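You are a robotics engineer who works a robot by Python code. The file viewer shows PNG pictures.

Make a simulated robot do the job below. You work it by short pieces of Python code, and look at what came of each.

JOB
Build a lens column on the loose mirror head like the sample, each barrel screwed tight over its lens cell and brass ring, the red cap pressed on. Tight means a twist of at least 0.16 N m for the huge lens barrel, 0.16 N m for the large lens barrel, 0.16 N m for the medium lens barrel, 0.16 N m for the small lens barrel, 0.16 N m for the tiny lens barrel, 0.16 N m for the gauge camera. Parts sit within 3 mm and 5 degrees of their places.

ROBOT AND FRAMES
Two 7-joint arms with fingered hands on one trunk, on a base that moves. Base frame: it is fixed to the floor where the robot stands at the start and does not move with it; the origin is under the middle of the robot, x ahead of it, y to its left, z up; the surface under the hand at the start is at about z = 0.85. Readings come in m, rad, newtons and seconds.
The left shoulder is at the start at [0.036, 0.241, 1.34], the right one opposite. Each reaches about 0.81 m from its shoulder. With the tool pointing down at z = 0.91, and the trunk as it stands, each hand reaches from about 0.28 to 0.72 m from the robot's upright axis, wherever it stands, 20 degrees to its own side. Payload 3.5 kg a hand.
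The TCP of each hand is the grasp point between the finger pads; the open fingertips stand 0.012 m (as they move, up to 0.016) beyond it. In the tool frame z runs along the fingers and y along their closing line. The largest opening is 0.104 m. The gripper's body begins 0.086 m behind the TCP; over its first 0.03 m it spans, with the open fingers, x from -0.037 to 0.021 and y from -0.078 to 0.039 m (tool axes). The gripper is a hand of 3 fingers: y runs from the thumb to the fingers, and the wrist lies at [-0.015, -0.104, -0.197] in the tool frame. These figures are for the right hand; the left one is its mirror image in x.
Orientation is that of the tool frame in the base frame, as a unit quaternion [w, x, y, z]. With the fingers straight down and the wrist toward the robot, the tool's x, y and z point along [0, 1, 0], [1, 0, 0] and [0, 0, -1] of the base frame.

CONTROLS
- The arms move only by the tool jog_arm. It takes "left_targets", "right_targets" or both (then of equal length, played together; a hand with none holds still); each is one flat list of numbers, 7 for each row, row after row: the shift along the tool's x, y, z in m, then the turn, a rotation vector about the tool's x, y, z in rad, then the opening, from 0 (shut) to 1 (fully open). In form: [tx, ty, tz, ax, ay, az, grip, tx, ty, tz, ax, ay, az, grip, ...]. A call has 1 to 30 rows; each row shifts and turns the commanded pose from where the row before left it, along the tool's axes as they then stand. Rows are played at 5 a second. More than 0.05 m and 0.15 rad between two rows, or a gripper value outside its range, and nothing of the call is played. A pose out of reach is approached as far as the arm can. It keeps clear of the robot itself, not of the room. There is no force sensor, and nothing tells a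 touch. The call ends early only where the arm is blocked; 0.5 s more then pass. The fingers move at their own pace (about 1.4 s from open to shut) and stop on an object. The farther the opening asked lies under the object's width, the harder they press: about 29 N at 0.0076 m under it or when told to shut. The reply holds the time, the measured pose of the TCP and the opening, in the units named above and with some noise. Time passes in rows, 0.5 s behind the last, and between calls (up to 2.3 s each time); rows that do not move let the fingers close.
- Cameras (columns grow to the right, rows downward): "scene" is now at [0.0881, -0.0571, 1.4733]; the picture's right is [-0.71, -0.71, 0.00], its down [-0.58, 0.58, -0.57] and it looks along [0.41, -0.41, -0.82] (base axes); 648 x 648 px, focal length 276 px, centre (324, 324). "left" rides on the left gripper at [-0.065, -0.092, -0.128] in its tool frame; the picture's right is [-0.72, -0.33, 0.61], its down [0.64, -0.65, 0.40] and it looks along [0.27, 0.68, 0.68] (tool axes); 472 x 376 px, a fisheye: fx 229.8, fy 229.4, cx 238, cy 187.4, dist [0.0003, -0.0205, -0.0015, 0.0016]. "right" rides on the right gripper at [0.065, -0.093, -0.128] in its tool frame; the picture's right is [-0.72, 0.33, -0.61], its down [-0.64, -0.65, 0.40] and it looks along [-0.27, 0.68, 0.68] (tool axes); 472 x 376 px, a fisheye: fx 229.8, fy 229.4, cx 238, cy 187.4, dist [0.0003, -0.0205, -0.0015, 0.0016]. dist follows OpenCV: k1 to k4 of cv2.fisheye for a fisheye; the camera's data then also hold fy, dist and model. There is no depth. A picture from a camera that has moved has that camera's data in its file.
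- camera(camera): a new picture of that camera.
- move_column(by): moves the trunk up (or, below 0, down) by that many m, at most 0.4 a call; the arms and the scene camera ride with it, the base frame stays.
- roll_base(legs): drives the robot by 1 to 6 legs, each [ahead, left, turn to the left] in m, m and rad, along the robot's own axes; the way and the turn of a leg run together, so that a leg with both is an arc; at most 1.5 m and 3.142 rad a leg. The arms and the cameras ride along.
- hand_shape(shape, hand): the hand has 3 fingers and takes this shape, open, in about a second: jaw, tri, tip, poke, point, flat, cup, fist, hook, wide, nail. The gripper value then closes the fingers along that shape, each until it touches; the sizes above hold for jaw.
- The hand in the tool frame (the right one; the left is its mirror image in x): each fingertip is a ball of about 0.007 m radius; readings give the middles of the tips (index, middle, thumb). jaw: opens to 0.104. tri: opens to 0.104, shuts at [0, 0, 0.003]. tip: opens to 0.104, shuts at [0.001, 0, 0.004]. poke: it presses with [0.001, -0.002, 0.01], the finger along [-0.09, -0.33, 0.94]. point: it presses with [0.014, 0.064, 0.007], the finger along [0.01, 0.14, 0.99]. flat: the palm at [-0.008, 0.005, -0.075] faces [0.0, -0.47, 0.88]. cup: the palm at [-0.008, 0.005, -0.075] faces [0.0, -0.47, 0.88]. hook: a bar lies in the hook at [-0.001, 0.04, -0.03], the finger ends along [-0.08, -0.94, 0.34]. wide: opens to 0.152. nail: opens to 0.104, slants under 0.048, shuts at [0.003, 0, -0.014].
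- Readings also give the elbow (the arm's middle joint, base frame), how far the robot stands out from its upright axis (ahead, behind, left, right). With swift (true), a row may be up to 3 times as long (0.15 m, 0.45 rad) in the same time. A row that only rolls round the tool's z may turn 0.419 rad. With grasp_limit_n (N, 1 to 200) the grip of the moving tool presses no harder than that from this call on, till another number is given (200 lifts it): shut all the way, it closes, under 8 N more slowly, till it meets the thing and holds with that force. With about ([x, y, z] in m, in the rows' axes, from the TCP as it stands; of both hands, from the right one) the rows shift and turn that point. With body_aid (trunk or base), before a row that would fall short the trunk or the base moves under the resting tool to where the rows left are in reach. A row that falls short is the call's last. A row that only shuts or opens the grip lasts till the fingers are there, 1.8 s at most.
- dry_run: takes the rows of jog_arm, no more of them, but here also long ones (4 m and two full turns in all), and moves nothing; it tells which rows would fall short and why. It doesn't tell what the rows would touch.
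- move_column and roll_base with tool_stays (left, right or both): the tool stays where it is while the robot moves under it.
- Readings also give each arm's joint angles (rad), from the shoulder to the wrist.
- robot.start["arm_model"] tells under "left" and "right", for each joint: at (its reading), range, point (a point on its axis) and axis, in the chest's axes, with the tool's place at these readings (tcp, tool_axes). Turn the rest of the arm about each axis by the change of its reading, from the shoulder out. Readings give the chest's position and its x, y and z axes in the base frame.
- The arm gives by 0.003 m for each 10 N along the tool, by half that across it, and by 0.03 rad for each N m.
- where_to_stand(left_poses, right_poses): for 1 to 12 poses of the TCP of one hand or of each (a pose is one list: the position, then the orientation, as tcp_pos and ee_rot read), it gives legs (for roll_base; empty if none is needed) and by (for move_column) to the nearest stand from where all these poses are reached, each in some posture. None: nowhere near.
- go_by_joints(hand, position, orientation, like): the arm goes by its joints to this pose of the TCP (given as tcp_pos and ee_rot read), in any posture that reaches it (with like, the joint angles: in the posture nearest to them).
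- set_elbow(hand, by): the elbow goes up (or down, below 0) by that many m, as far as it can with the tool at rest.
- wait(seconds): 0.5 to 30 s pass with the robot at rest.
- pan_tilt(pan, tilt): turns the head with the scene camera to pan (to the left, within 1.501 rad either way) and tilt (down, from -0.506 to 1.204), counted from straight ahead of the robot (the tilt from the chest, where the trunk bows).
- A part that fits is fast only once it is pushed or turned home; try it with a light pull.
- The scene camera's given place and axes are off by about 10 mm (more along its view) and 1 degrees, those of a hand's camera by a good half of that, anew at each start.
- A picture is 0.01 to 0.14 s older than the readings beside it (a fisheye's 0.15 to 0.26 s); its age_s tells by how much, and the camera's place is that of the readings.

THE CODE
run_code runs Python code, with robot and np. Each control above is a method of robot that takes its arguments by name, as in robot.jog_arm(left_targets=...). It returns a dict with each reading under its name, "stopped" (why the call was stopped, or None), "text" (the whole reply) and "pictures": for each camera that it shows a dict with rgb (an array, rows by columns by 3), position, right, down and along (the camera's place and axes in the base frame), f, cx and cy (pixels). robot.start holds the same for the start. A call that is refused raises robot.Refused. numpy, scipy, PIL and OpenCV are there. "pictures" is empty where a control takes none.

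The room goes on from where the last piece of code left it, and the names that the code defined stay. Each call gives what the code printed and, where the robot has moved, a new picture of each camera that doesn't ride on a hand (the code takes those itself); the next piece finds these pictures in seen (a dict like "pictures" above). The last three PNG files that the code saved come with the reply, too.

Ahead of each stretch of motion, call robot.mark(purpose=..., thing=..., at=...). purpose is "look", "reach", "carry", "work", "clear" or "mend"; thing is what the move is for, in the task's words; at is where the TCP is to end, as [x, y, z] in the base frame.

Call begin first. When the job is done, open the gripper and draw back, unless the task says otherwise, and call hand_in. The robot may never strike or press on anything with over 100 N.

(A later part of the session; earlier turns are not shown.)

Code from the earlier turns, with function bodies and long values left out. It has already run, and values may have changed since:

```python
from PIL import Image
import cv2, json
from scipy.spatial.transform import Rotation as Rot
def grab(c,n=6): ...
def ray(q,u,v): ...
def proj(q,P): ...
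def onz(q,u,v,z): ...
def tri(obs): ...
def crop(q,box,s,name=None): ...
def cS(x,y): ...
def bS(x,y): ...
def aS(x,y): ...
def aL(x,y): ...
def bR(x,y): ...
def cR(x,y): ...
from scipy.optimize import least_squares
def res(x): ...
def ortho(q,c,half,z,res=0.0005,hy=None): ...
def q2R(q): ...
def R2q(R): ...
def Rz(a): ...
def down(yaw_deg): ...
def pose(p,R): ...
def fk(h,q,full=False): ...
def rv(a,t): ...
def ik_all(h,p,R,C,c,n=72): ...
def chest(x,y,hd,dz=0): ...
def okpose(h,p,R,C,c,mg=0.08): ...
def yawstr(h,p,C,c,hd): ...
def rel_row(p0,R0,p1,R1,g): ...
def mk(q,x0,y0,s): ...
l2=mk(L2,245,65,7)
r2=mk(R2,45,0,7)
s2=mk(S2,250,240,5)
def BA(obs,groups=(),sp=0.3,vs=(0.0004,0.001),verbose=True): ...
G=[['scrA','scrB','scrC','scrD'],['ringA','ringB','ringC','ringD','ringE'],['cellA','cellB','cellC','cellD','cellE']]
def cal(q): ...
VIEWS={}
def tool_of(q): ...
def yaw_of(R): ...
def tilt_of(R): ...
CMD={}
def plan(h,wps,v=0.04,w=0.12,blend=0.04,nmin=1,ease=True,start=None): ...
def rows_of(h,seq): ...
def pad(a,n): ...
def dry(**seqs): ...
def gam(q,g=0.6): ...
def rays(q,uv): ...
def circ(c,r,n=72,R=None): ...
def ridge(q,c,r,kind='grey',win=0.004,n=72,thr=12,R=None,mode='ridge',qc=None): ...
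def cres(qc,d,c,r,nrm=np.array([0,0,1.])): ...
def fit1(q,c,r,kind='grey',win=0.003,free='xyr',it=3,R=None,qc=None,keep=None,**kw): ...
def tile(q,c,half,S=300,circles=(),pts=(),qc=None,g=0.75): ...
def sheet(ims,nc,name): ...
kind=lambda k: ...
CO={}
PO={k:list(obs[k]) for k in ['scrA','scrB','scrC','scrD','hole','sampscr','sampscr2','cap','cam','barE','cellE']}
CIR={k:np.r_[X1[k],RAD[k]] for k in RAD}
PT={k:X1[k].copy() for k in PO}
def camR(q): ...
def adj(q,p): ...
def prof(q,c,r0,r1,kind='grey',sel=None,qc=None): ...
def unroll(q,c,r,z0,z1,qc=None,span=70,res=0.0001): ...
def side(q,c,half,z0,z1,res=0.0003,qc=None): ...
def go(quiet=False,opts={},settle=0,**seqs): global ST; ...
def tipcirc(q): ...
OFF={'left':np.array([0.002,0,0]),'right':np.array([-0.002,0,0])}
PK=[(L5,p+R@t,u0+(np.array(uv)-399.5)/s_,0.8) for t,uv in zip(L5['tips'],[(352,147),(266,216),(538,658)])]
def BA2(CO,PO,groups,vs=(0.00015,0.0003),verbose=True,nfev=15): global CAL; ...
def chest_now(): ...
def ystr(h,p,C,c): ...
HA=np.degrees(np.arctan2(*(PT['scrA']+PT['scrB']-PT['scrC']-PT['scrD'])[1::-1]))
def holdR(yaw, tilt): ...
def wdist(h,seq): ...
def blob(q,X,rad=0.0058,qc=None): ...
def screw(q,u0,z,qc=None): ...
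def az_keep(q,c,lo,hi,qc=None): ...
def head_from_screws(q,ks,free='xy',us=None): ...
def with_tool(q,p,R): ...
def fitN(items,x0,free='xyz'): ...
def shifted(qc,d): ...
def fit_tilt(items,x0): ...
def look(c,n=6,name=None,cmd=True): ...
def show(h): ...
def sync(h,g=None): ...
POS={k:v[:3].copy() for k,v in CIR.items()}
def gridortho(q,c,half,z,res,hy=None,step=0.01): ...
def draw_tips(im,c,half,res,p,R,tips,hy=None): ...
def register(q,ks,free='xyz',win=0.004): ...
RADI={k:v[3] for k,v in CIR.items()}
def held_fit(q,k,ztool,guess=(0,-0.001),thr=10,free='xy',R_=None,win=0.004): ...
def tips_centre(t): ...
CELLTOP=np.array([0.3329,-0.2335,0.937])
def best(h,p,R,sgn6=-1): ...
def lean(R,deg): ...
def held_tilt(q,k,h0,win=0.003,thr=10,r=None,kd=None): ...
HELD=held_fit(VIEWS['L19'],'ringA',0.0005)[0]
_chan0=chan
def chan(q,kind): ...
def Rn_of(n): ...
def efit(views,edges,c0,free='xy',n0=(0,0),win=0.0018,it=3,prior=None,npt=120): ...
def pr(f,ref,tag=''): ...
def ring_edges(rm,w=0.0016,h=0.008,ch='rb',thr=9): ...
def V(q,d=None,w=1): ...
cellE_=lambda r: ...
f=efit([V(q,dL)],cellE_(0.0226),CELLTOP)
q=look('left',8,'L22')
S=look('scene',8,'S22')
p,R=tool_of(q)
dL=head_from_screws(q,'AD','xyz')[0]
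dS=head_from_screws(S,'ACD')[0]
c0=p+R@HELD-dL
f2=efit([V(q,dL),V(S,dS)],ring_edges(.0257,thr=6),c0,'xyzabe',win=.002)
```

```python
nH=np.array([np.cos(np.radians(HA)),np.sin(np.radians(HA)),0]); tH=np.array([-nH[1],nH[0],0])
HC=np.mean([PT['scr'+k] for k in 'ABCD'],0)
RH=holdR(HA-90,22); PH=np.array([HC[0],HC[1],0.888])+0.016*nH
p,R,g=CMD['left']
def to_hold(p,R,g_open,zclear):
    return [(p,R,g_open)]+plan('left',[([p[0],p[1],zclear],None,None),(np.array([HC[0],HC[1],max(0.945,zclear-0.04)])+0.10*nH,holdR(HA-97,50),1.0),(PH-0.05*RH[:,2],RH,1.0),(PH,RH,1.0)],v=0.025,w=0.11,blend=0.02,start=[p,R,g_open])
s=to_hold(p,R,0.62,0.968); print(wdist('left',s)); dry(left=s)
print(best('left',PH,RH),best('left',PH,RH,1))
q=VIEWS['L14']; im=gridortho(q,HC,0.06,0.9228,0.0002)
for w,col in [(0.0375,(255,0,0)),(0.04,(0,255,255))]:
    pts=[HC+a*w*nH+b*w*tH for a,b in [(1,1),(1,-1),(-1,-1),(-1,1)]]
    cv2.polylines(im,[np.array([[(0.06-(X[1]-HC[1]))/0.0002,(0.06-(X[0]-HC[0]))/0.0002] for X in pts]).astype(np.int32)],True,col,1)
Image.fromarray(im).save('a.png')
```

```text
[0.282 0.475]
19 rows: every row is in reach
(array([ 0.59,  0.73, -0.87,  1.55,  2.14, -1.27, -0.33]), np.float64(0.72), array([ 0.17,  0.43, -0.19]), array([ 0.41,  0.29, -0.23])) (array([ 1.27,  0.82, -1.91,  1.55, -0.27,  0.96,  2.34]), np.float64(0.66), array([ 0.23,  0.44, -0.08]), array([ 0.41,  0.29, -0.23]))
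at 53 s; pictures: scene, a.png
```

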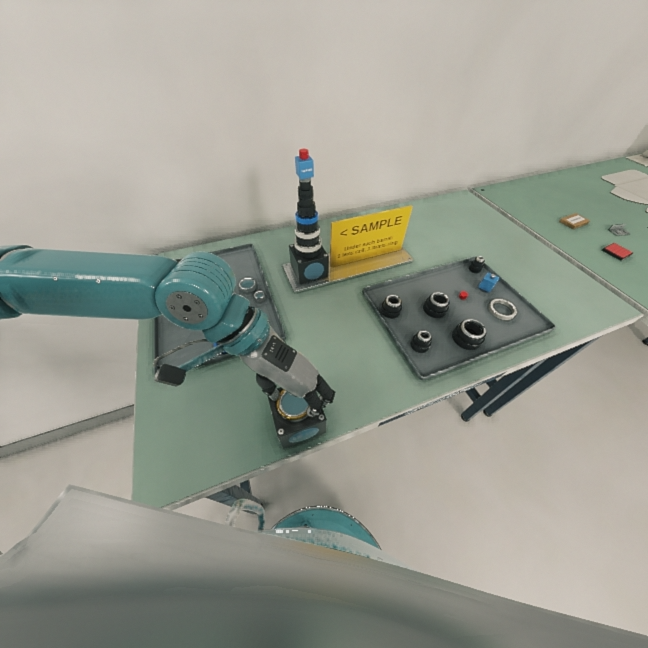

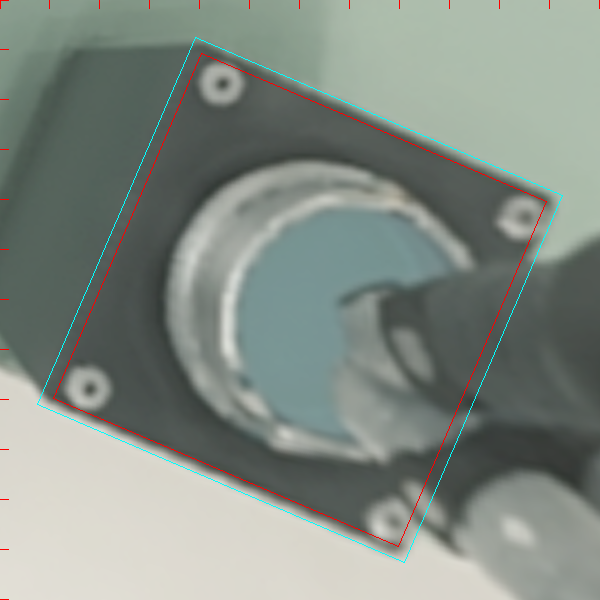

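```python
robot.mark(purpose="clear",thing="huge brass ring",at=[float(p[0]),float(p[1]),0.968])
go(left=s[:3],quiet=True)
robot.mark(purpose="reach",thing="mirror head",at=[float(v) for v in PH])
go(left=s[3:],settle=3)
q=look('left',8,'L23'); S=look('scene',8,'S23')
print(head_from_screws(S,'ABCD'))
crop(q,(0,0,472,376),3,'a.png')
sheet([tile(q,CELLTOP,0.06,750,[circ(PT['scr'+k],.003,12) for k in 'ABCD']),tile(S,CELLTOP,0.09,750)],2,'b.png')
```

```text
left t 59.0 cmd [ 0.3475 -0.24    0.888 ] read-cmd [0.8 0.2 0.4] cam-cmd [ 1.2 -0.   1.6] rot [ 0.17 -0.15 -0.07] yaw -113.3 w 0.0945
   tips [[-0.0057, 0.0583, 0.0035], [0.0105, 0.0586, 0.004], [-0.0001, -0.0588, 0.0013]] q [0.93, 0.846, -1.395, 1.557, 2.487, -1.066, -0.527] elb [0.5766, 0.0338, 1.0707]
(array([ 0.00011105, -0.00017741,  0.        ]), array([-0.03, -0.04, -0.06, -0.  , -0.09,  0.3 ,  0.16, -0.24]))
at 60 s; pictures: scene, a.png, b.png
```

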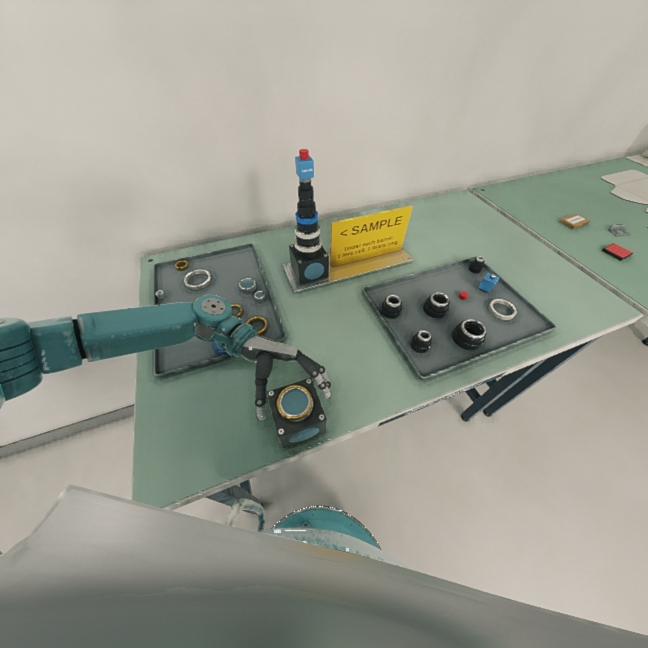

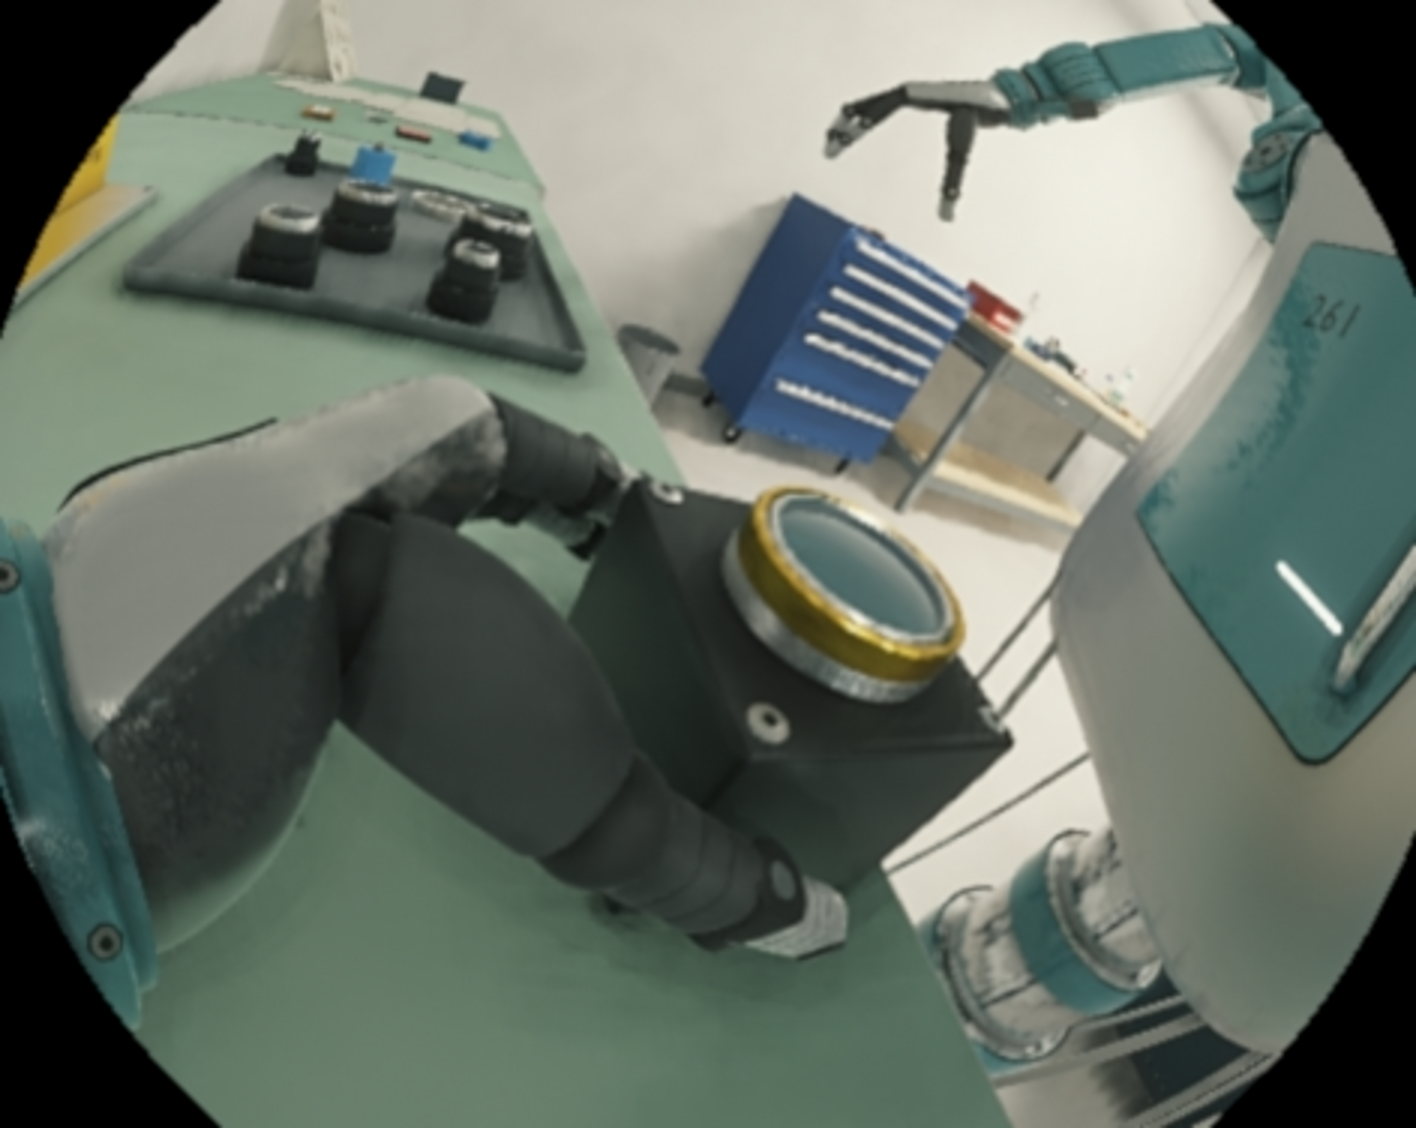

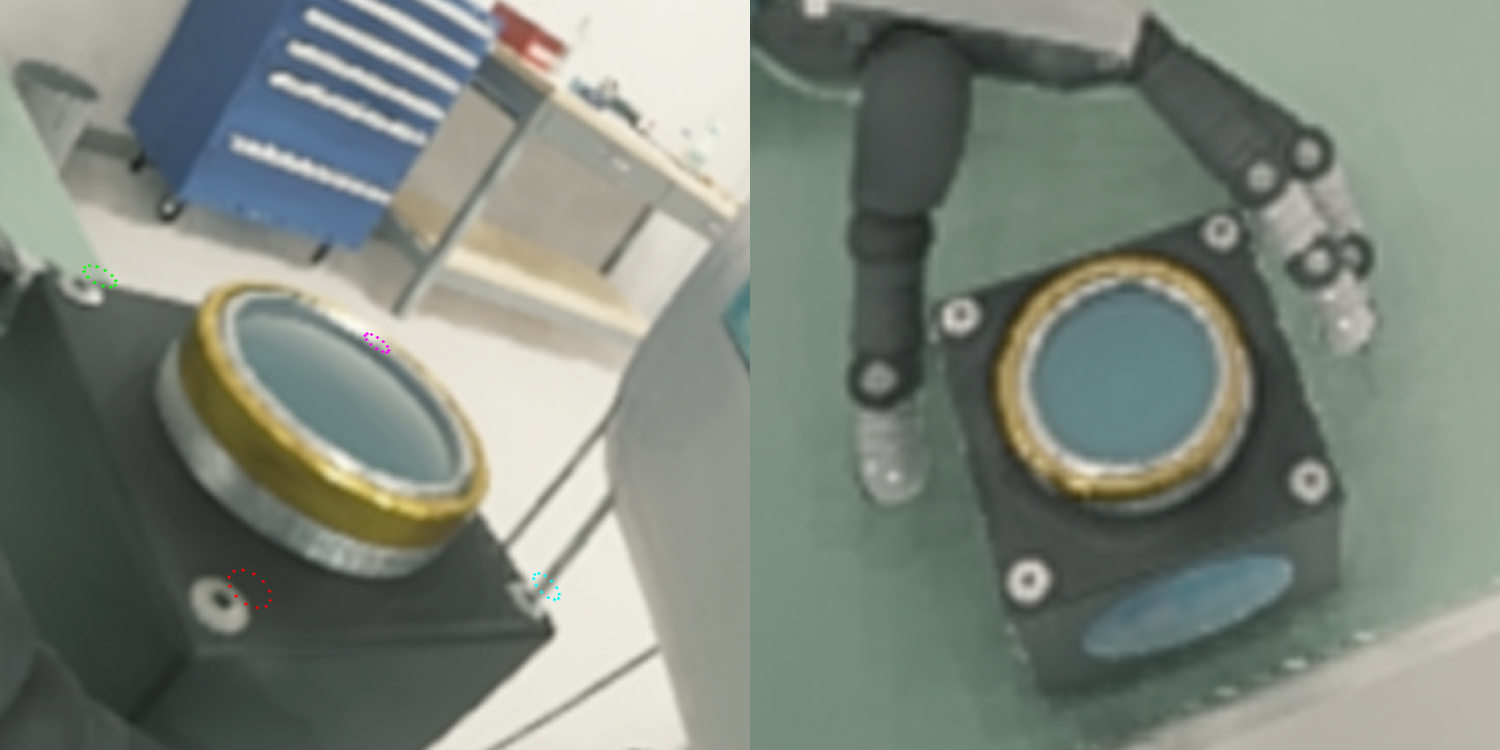

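```python
def blendpose(q):
    p,R=tool_of(q); p2,R2=q['rep']; return with_tool(q,(p+p2)/2,R@Rot.from_rotvec(Rot.from_matrix(R.T@R2).as_rotvec()/2).as_matrix())
L23=blendpose(VIEWS['L23']); VIEWS['L23b']=L23
for k,u0 in [('scrA',(768/3,722/3)),('scrB',(668/3,492/3)),('scrD',(990/3,714/3))]:
    u=screw(L23,u0,0.9238)[0] if k=='scrA' else np.array(u0); print(k,u,u0); PO[k].append((L23,*u))
for n in ['L14','L20']:
    v=blendpose(VIEWS[n]); VIEWS[n+'b']=v
    for k in ('ABCD' if n=='L14' else 'AD'):
        u,nn,e=screw(v,proj(cal(VIEWS[n]),PT['scr'+k]+head_from_screws(VIEWS[n],'AD')[0]),0.9238); PO['scr'+k].append((v,*u))
for k in 'ABCD':
    S=VIEWS['S23']; PO['scr'+k].append((S,*screw(S,proj(cal(S),PT['scr'+k]),0.9238)[0]))
for n,ks in [('L11',['ringA','cellB']),('L6',['cellB','cellD','ringA','ringB','ringC','ringE','blue'])]:
    v=VIEWS[n] if n=='L6' else blendpose(VIEWS[n]); VIEWS[n+'b']=v
    for k in ks:
        CO.pop((n,k),None); CO[n+'b',k]=fit1(v,CIR[k][:3],CIR[k][3],kind(k),0.004,'xy')[1]
l23=mk(L23,0,0,3)
PO['barDtop']=[l23(479,249),l2(726,1037),r2(349,409),s2(872,476),cR(433,582)];PT['barDtop']=POS['barD']
PO['barCtop']=[l23(290,213),l2(294,952),r2(439,226),s2(717,299)];PT['barCtop']=POS['barC']
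BA2(CO,PO,G,vs=(0.0006,0.002))
```

```text
scrA [256.2364633  240.59830364] (256.0, 240.66666666666666)
scrB [222.66666667 164.        ] (222.66666666666666, 164.0)
scrD [330. 238.] (330.0, 238.0)
cost 124.55513019026462 3605
[[-0.0008 -0.     -0.0042 -0.0106  0.0032 -0.0046]
 [ 0.002   0.0006  0.0047 -0.0035 -0.0072 -0.0092]
 [ 0.0045  0.0025  0.0047 -0.0005  0.0108 -0.0075]]
[[0.001  0.0013 0.0009 0.0022 0.0019 0.0017]
 [0.0003 0.0004 0.0005 0.0013 0.0014 0.0014]
 [0.0012 0.001  0.0008 0.0021 0.0025 0.002 ]]
view devs [0.1 0.5 1.4 0.7 0.4 0.3 0.3 0.2 0.4 1.  0.9 0.7 0.4 1.6 2.  1.1 0.9 0.1]
barA [ 0.2129 -0.622   0.8933  0.0225] [0.7 1.1 1.3 0.2]
barB [ 0.3091 -0.6437  0.8931  0.0187] [0.8 1.2 1.4 0.3]
barC [ 0.3796 -0.5621  0.8924  0.0149] [0.7 0.8 1.  0.2]
barD [ 0.2736 -0.5294  0.8938  0.011 ] [0.7 0.8 1.2 0.2]
blue [ 0.5618 -0.2251  0.8662  0.0229] [0.4 0.4 0.8 0.1]
cellA [ 0.6429 -0.1705  0.8696  0.0226] [0.5 0.4 0.7 0.1]
cellB [ 0.6786 -0.3577  0.8696  0.0188] [0.5 0.5 0.6 0.1]
cellC [ 0.7137 -0.1824  0.8696  0.015 ] [0.7 0.5 0.7 0.2]
cellD [ 0.625  -0.3576  0.8696  0.0112] [0.5 0.5 0.7 0.1]
neck [ 0.3326 -0.2343  0.9257  0.026 ] [0.3 0.4 0.8 0.1]
ringA [ 0.7991 -0.3845  0.8637  0.0259] [0.8 0.6 0.7 0.1]
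ringB [ 0.5582 -0.3001  0.8638  0.0221] [0.4 0.4 0.7 0.1]
ringC [ 0.6303 -0.2846  0.8638  0.0184] [0.5 0.4 0.7 0.1]
ringE [ 0.7116 -0.243   0.8638  0.0108] [0.6 0.4 0.7 0.1]
white1 [ 0.7809 -0.274   0.8721  0.03  ] [12.8  5.2 14.5  1.2]
white2 [ 0.1965 -0.7567  0.8665  0.0266] [1.  5.  5.5 0.6]
scrA [ 0.3766 -0.217   0.9214]
scrB [ 0.3498 -0.2776  0.9215]
scrC [ 0.2888 -0.2511  0.9216]
scrD [ 0.3156 -0.1909  0.9216]
hole [ 0.9623 -0.2191  0.8492]
sampscr [ 0.5942 -0.465   0.9306]
sampscr2 [ 0.57   -0.5271  0.9291]
cap [ 0.2841 -0.7283  0.8673]
cam [ 0.2611 -0.7976  0.9021]
barE [ 0.3158 -0.8514  0.89  ]
cellE [ 0.7972 -0.183   0.8696]
ringD [ 0.8676 -0.2719  0.8637]
barDtop [ 0.2735 -0.5289  0.8947]
barCtop [ 0.3788 -0.5613  0.8941]
at 60 s; pictures: none, as the robot has not moved
```

```python
POS={k:v[:3].copy() for k,v in CIR.items()}; POS.update({k:v.copy() for k,v in PT.items()})
H=CIR['neck'][:3].copy(); HC=np.mean([PT['scr'+k] for k in 'ABCD'],0); print(H,HC)
q=VIEWS['L23']; us=[o[1:] for k in 'ABD' for o in PO['scr'+k] if o[0] is L23]
d,e=head_from_screws(q,'ABD','xyz',us=[np.array(u) for u in us]); p,R,g=CMD['left']; ht=R.T@(HC+d-p); print(d,e,'head in tool',ht)
p2=p+R[:,1]*(ht[1]+0.0003)
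robot.mark(purpose="work",thing="mirror head",at=[float(v) for v in p2])
go(left=[(p2,R,0.9),(p2,R,0.0)],opts=dict(grasp_limit_n=25),settle=1)
S=look('scene',8,'S24'); print(head_from_screws(S,'ABCD'))
Rr=down(-10); pr_=POS['barA']-Rr@OFF['right']
robot.mark(purpose="reach",thing="huge lens barrel",at=[float(pr_[0]),float(pr_[1]),0.872])
ST=robot.go_by_joints(hand='right',position=[float(pr_[0]),float(pr_[1]),0.985],orientation=R2q(Rr),like=[1.7,0.96,-1.7,1.67,1.64,-0.83,-0.1])
print(ST['stopped']); CMD['right']=[np.array([pr_[0],pr_[1],0.985]),Rr,1.0]; show('right')
```

```text
[ 0.33264231 -0.23427135  0.92571676] [ 0.33272416 -0.23413634  0.92150696]
[-0.00053466 -0.0012148  -0.00228583] [-0.07 -0.55 -0.04  0.17  0.19  0.59] head in tool [-0.03490658  0.00173929  0.00305303]
left t 61.2 cmd [ 0.3467 -0.2419  0.888 ] read-cmd [2.  0.6 1.1] cam-cmd [2.8 1.  0.1] rot [-0.01 -0.13  0.12] yaw -113.1 w 0.0835
   tips [[-0.0069, 0.0426, 0.0036], [0.0101, 0.0436, 0.0039], [0.0, -0.0541, 0.0035]] q [0.929, 0.841, -1.393, 1.548, 2.487, -1.066, -0.531] elb [0.5741, 0.0334, 1.0712]
(array([2.23605650e-04, 3.01700416e-05, 0.00000000e+00]), array([-0.02, -0.  , -0.06,  0.1 , -0.09,  0.07,  0.17, -0.13]))
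None
right t 64.5 cmd [ 0.2132 -0.62    0.985 ] read-cmd [2.  0.6 0.1] cam-cmd [ 0.3 -0.3  0.6] rot [ 0.1   0.09 -0.09] yaw -10.1 w 0.1036
   tips [[0.0061, 0.0588, 0.0031], [-0.0106, 0.0592, 0.0046], [-0.0006, -0.0588, 0.0018]] q [1.63, 0.951, -1.614, 1.662, 1.592, -0.841, -0.098] elb [-0.1561, -0.5213, 1.2079]
at 65 s; pictures: scene
```

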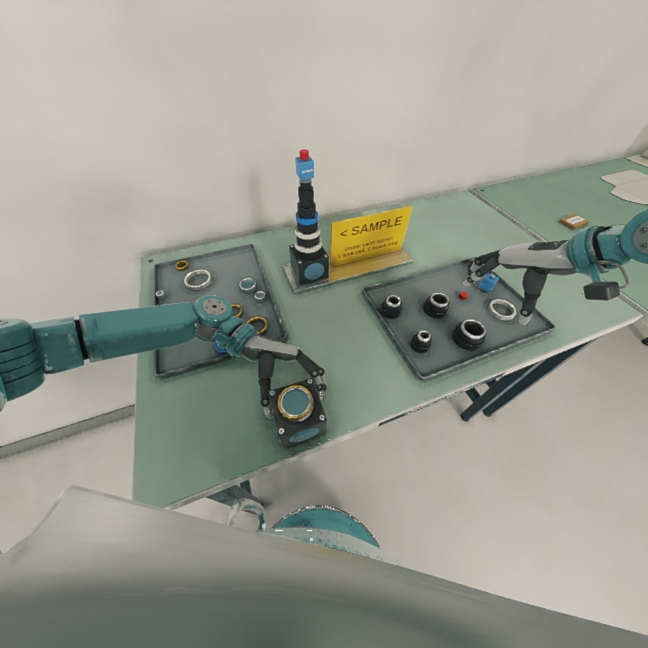

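```python
q=look('left',8,'L25'); S=look('scene',8,'S25'); show('left')
sheet([tile(S,H+[0.02,0,-0.02],0.08,750),tile(q,H+[0.02,0.02,-0.03],0.07,750,tipcirc(q))],2,'a.png')
r=look('right',6,'R25'); crop(r,(0,0,472,376),3,'b.png')
```

```text
left t 64.5 cmd [ 0.3467 -0.2419  0.888 ] read-cmd [1.6 0.2 1.3] cam-cmd [ 2.3 -0.8  1. ] rot [-0.24 -0.1   0.27] yaw -113.0 w 0.0802
   tips [[-0.0069, 0.0426, 0.0036], [0.0101, 0.0436, 0.0039], [0.0001, -0.0482, 0.004]] q [0.925, 0.84, -1.391, 1.545, 2.491, -1.065, -0.536] elb [0.572, 0.0356, 1.0689]
at 65 s; pictures: a.png, b.png
```

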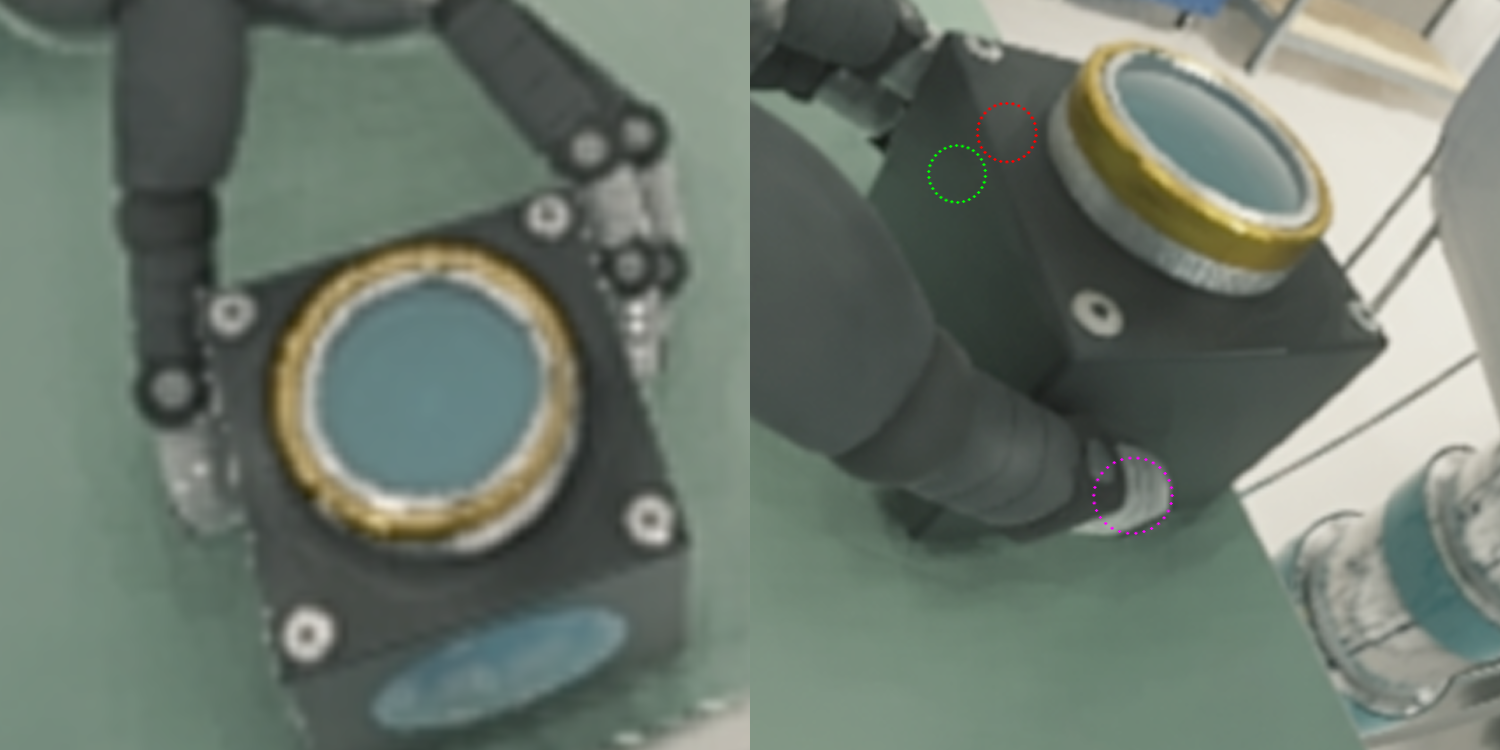

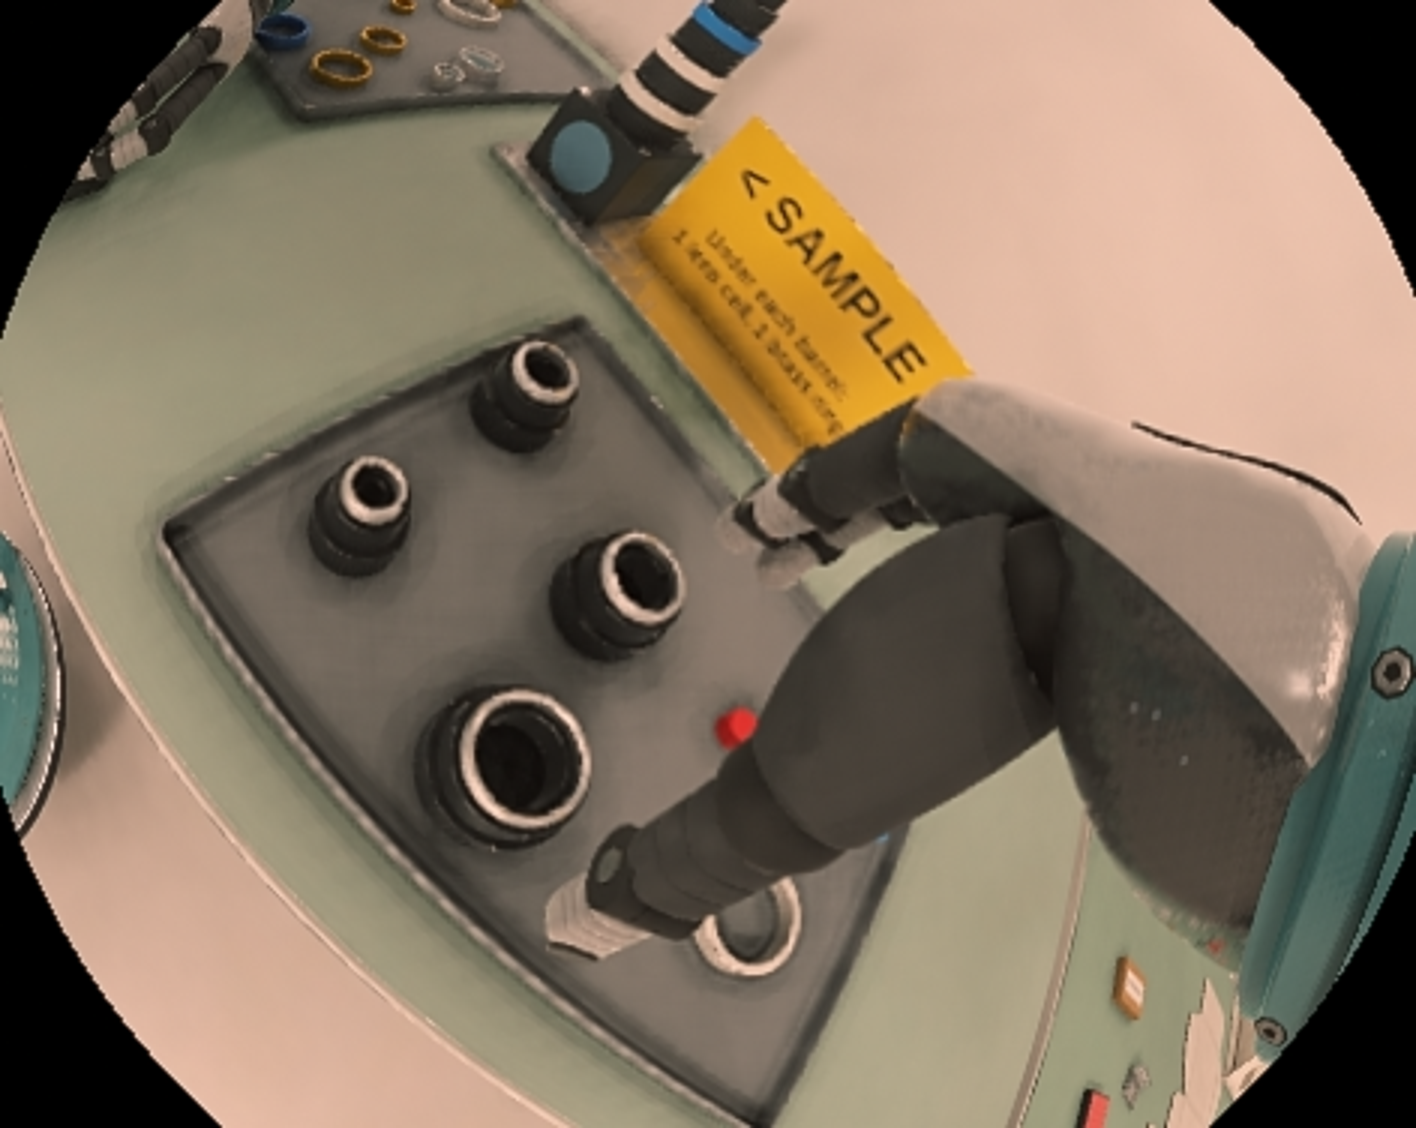

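```python
R25=VIEWS['R25']; R25['moving']=False
go(right=plan('right',[([pr_[0],pr_[1],0.915],Rr,0.8)],v=0.03),settle=3)
R26=look('right',6,'R26')
for n in ['R25','R26']:
    v=blendpose(VIEWS[n]); VIEWS[n+'b']=v
    for k in ['barA','barB','barC','barD']:
        x,uv,e=fit1(v,POS[k],RADI[k],'grey',0.004,'xy',it=4); print(n,k,np.round((x[:3]-POS[k])*1e3,1),len(uv),round(e,2)); CO[n+'b',k]=uv
crop(gam(R26),(0,0,472,376),3,'a.png')
sheet([tile(R26,POS['barA'],0.06,1000,tipcirc(R26),g=0.6)],1,'b.png')
```

```text
right t 66.2 cmd [ 0.2132 -0.62    0.915 ] read-cmd [0.1 1.7 0. ] cam-cmd [0.3 0.9 0.8] rot [ 0.21 -0.08 -0.02] yaw -10.0 w 0.0876
   tips [[0.0046, 0.0477, 0.0062], [-0.0112, 0.0482, 0.0033], [0.0004, -0.0491, 0.0033]] q [1.485, 0.922, -1.637, 1.604, 1.52, -0.707, -0.124] elb [-0.1481, -0.5243, 1.1763]
R25 barA [0.7 0.4 0. ] 72 0.23
R25 barB [1.5 0.9 0. ] 71 0.3
R25 barC [2.2 1.7 0. ] 66 0.32
R25 barD [0.9 0.9 0. ] 70 0.35
R26 barA [ 0.9 -0.2  0. ] 51 0.3
R26 barB [ 0.9 -0.3  0. ] 18 0.24
R26 barC [4.1 0.3 0. ] 65 0.31
R26 barD [ 1.1 -0.   0. ] 52 0.39
at 66 s; pictures: scene, a.png, b.png
```

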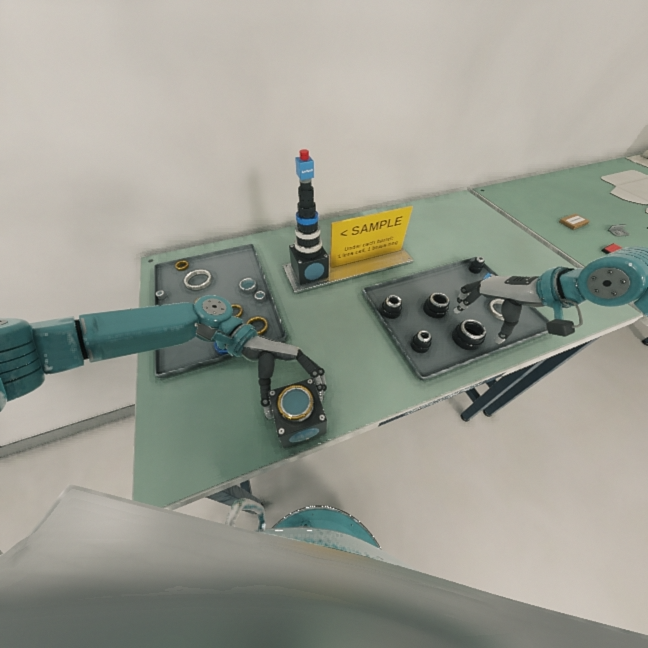

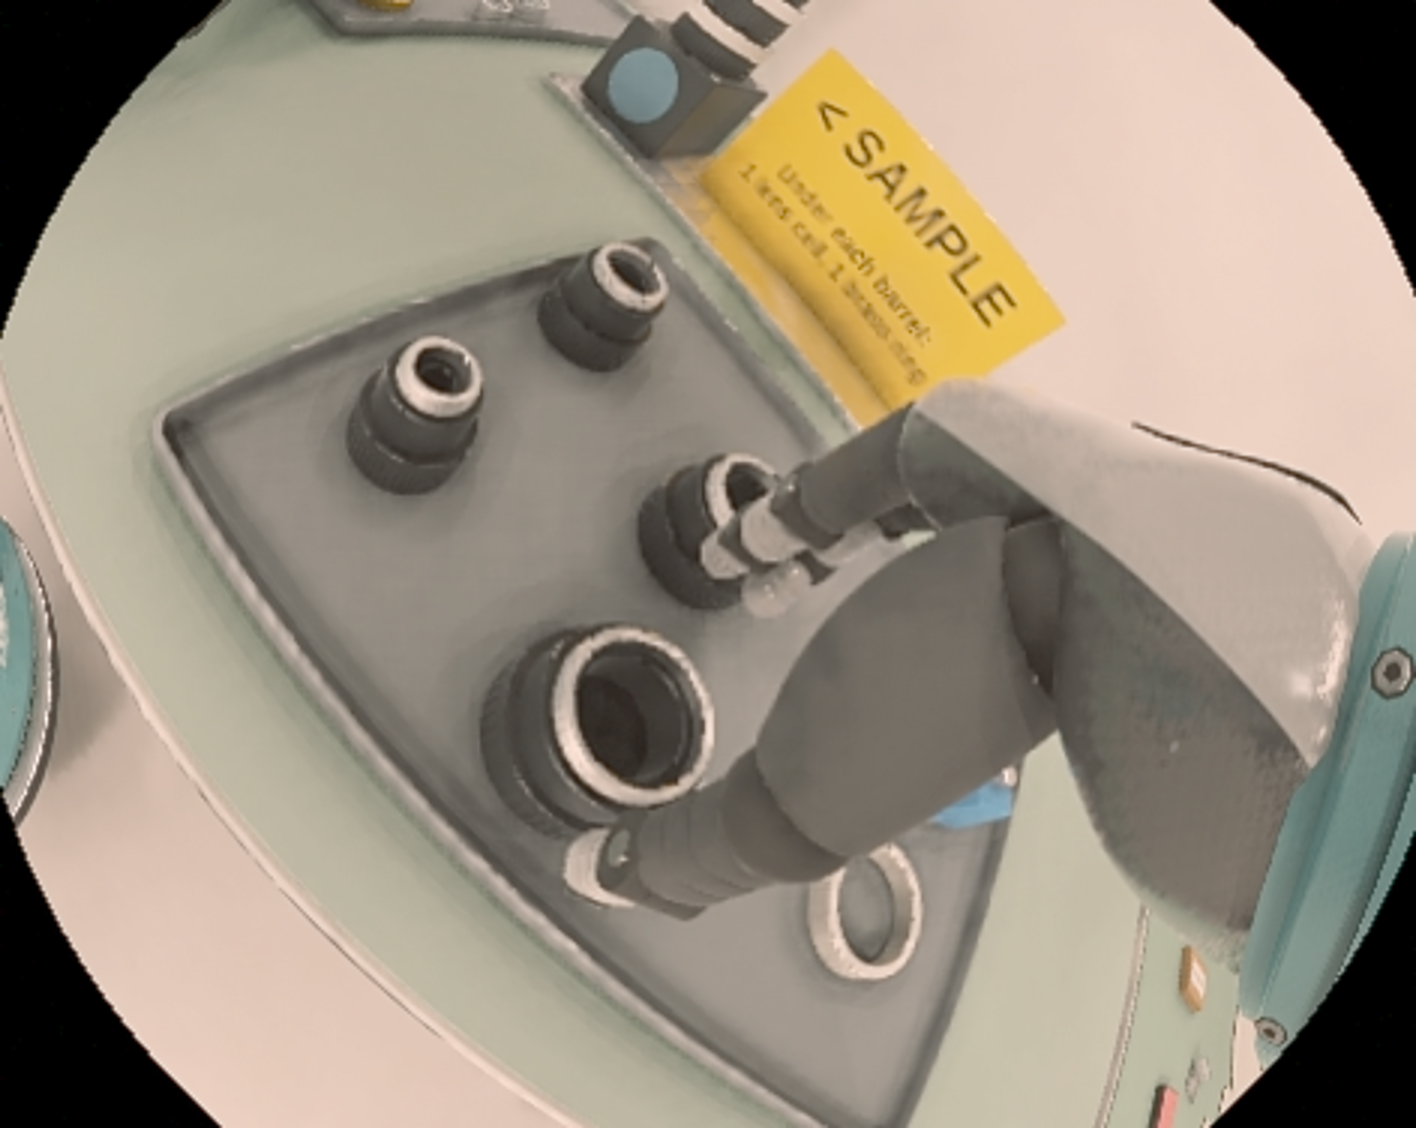

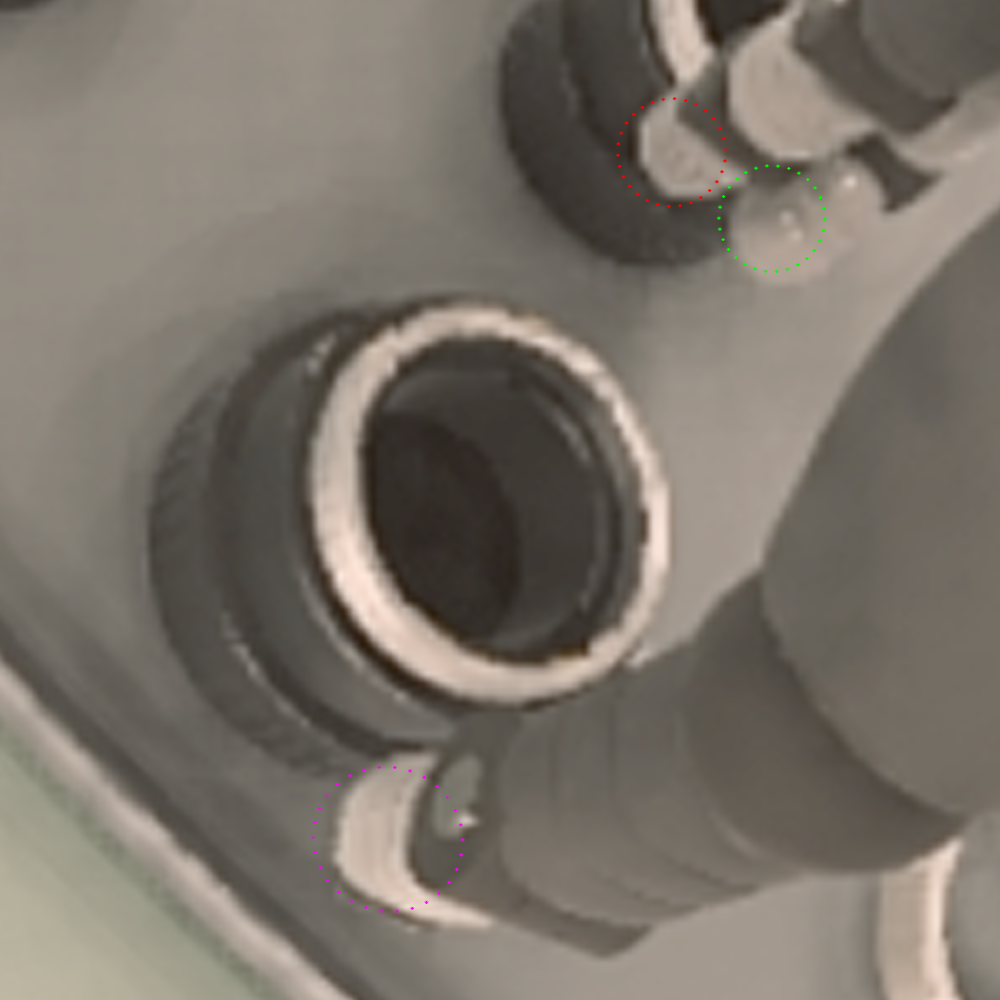

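```python
qc=cal(R26); c=POS['barA']; u0=proj(qc,c); s_=1000/(2*0.06/np.linalg.norm(c-qc['position'])*qc['f']); p,R=tool_of(R26)
PK+=[(R26,p+R@t,u0+(np.array(uv)-499.5)/s_,0.9) for t,uv in zip(R26['tips'],[(686,153),(777,228),(402,842)])]
for k in list(CO):
    if k[1].startswith('bar') and k[0] in('R25b','R26b'): CO.pop(k)
RIN={'barA':0.0203,'barB':0.0166,'barC':0.0128,'barD':0.009}
for n,ks in [('R25b','ABCD'),('R26b','ACD'),('L2','ABD')]:
    for k in ks:
        k='bar'+k; x,uv,e=fit1(VIEWS[n],POS[k]+[0,0,.001],RIN[k],'grey',0.003,'xyr',it=4,mode='up',thr=12); print(n,k,np.round((x-np.r_[POS[k],0])*1e3,1),len(uv),round(e,2))
        if n!='L2': CO[n,'in'+k]=uv; CIR['in'+k]=np.r_[POS[k],RIN[k]]
G2=G+[['inbarA','inbarB','inbarC','inbarD','barDtop','barCtop']]
BA2(CO,PO,G2,vs=(0.0006,0.002))
c=fit1(R26,CIR['inbarA'][:3],CIR['inbarA'][3],'grey',0.003,'xy',mode='up')[0][:3]; print(c)
cs=[circ(c-[0,0,dz],r) for r,dz in [(.0239,0),(.0239,.005),(.0273,.005),(.031,.0198),(.031,.0393)]]
sheet([tile(R26,c-[0,0,.015],0.05,750,g=0.5),tile(R26,c-[0,0,.015],0.05,750,cs,g=0.5)],2,'a.png')
```

```text
R25b barA [ 0.7  0.4  1.  20.6] 71 0.25
R25b barB [ 1.4  1.2  1.  16.5] 70 0.26
R25b barC [ 1.9  1.9  1.  12.6] 71 0.18
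R25b barD [0.8 0.8 1.  9.3] 72 0.2
R26b barA [ 1.  -0.5  1.  20.7] 68 0.27
R26b barC [ 3.1  0.3  1.  12.8] 70 0.22
R26b barD [ 1.3 -0.1  1.   9.2] 69 0.21
L2 barA [ 1.6  0.2  1.  20. ] 72 0.18
L2 barB [ 1.8  0.1  1.  15.9] 72 0.16
L2 barD [1.4 0.5 1.  8.7] 72 0.16
cost 136.59914335437495 3892
[[-0.001   0.0003 -0.0039 -0.0102  0.0033 -0.0045]
 [ 0.002   0.0007  0.0048 -0.0032 -0.0072 -0.009 ]
 [ 0.003   0.0021  0.0046 -0.0002  0.0124 -0.0077]]
[[0.001  0.0012 0.0009 0.0022 0.0019 0.0016]
 [0.0003 0.0004 0.0005 0.0013 0.0014 0.0014]
 [0.0006 0.0006 0.0007 0.002  0.0022 0.0018]]
view devs [0.1 0.5 1.4 0.7 0.6 0.4 0.2 0.2 0.4 1.  0.9 0.7 0.6 0.4 0.4 1.6 2.  1.2
 0.9 0.1]
barA [ 0.2129 -0.6213  0.8935  0.0225] [0.7 0.9 1.2 0.2]
barB [ 0.3091 -0.6432  0.8933  0.0187] [0.8 1.1 1.3 0.3]
barC [ 0.3796 -0.5617  0.8924  0.0149] [0.7 0.7 1.  0.2]
barD [ 0.2736 -0.5291  0.8938  0.011 ] [0.6 0.7 1.1 0.2]
blue [ 0.5618 -0.225   0.8661  0.0228] [0.4 0.4 0.8 0.1]
cellA [ 0.6429 -0.1705  0.8695  0.0226] [0.5 0.4 0.7 0.1]
cellB [ 0.6786 -0.3576  0.8696  0.0188] [0.5 0.4 0.6 0.1]
cellC [ 0.7137 -0.1824  0.8695  0.015 ] [0.7 0.5 0.7 0.2]
cellD [ 0.625  -0.3575  0.8695  0.0112] [0.5 0.5 0.7 0.1]
inbarA [ 0.2136 -0.6207  0.8944  0.0206] [0.8 0.8 0.9 0.2]
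inbarB [ 0.3104 -0.6418  0.8944  0.0165] [1.3 1.  0.9 0.2]
inbarC [ 0.3803 -0.5598  0.8944  0.0126] [1.6 0.8 0.9 0.2]
inbarD [ 0.2747 -0.5281  0.8944  0.0092] [1.  0.7 0.9 0.1]
neck [ 0.3327 -0.2341  0.9257  0.026 ] [0.3 0.4 0.7 0.1]
ringA [ 0.7991 -0.3844  0.8637  0.0259] [0.7 0.6 0.7 0.1]
ringB [ 0.5582 -0.3     0.8637  0.0221] [0.4 0.4 0.6 0.1]
ringC [ 0.6303 -0.2845  0.8638  0.0184] [0.5 0.4 0.7 0.1]
ringE [ 0.7116 -0.243   0.8637  0.0108] [0.6 0.4 0.7 0.1]
white1 [ 0.7808 -0.274   0.8721  0.03  ] [12.8  5.2 14.5  1.2]
white2 [ 0.1965 -0.7562  0.8665  0.0266] [0.9 4.9 5.5 0.6]
scrA [ 0.3766 -0.2169  0.9214]
scrB [ 0.3498 -0.2774  0.9215]
scrC [ 0.2889 -0.251   0.9215]
scrD [ 0.3157 -0.1908  0.9215]
hole [ 0.9623 -0.2191  0.8491]
sampscr [ 0.594  -0.4647  0.9308]
sampscr2 [ 0.5698 -0.5268  0.9292]
cap [ 0.284  -0.7276  0.8676]
cam [ 0.261  -0.7967  0.9026]
barE [ 0.3156 -0.8504  0.8905]
cellE [ 0.7972 -0.183   0.8695]
ringD [ 0.8675 -0.2718  0.8637]
barDtop [ 0.2736 -0.5286  0.8944]
barCtop [ 0.3786 -0.5608  0.8944]
[ 0.21329195 -0.62122358  0.89440578]
at 66 s; pictures: a.png
```

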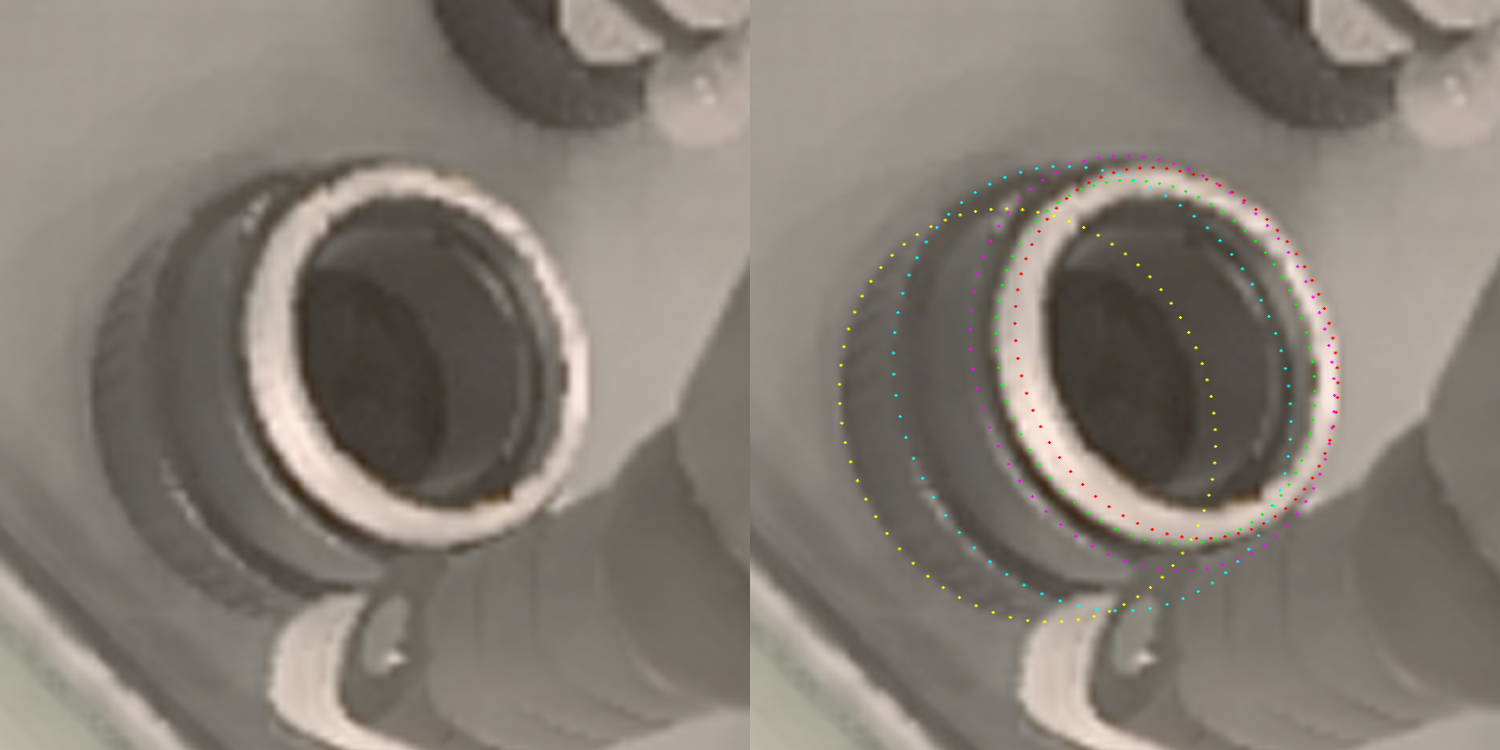

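```python
for k in 'ABCD': POS['bar'+k]=CIR['inbar'+k][:3].copy()
H=CIR['neck'][:3].copy(); HC=np.mean([PT['scr'+k] for k in 'ABCD'],0)
POS.update({k:v.copy() for k,v in PT.items()})
Rr=down(5); pg=c-Rr@np.array([-0.002,0,0]); pg[2]=0.8725
tp=[[0.006,0.043,0.004],[-0.011,0.043,0.004],[0,-0.044,0.003]]
im=draw_tips(gridortho(R26,c,0.09,0.866,0.00025),c,0.09,0.00025,pg,Rr,tp); Image.fromarray(im).save('a.png')
t=plan('right',[(pg,Rr,0.68)],v=0.05)
t+=plan('right',[([pg[0],pg[1],0.97],None,None),([H[0],H[1],0.97],down(130),None),([H[0],H[1],0.94],None,None),(None,down(-20),None)],start=t[-1],v=.1,w=.3,ease=False,blend=0)
dry(right=t)
```

```text
22 rows: right hand would fall short: row 20, 21, 22 (row 20: the arm would meet the robot's body; short by 0.0 m and 0.105 rad; the last pose is in reach with the trunk moved by 0.05 m; with body_aid the robot looks for a place from which the rows are in reach)
at 66 s; pictures: scene, a.png
```

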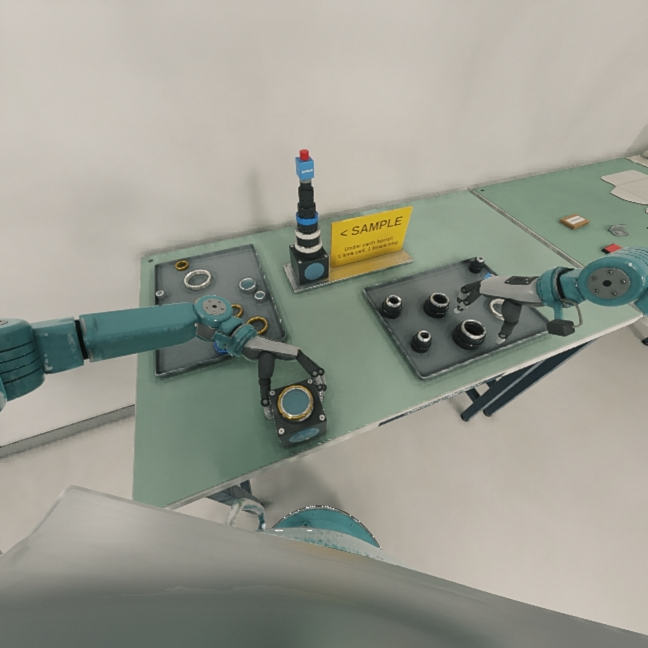

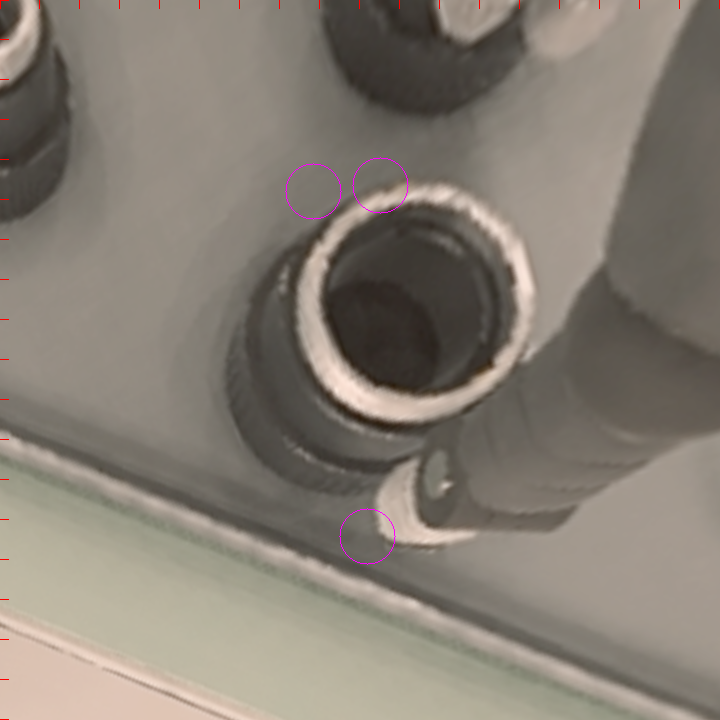

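```python
Rr=down(25); pg=c-Rr@np.array([-0.002,0,0]); pg[2]=0.8725
go(right=plan('right',[(pg+[0,0,0.025],Rr,0.70),(pg,Rr,0.68)],v=0.012,w=0.13,blend=0.008),settle=2)
q=look('right',6,'R27'); x,uv,e=fit1(q,c,0.0206,'grey',0.003,'xy',mode='up'); p,R,g=CMD['right']; print(x[:3]-c,R.T@(x[:3]-p),len(uv),e)
sheet([tile(q,c-[0,0,.015],0.06,800,tipcirc(q),uv,g=0.6)],1,'a.png')
```

```text
right t 68.6 cmd [ 0.2124 -0.6194  0.8725] read-cmd [-0.3 -1.8  0.7] cam-cmd [-0.5 -1.1  0.8] rot [ 0.18 -0.05 -0.35] yaw 24.7 w 0.0729
   tips [[0.0067, 0.0432, 0.0044], [-0.0111, 0.0432, 0.0038], [-0.0001, -0.0438, 0.0031]] q [1.347, 0.744, -1.485, 1.176, 2.009, -1.019, -1.189] elb [-0.0986, -0.5205, 1.1393]
[ 0.00121401 -0.00013646  0.        ] [-0.00263674  0.00104259 -0.02190578] 34 0.26103141828539767
at 69 s; pictures: scene, a.png
```

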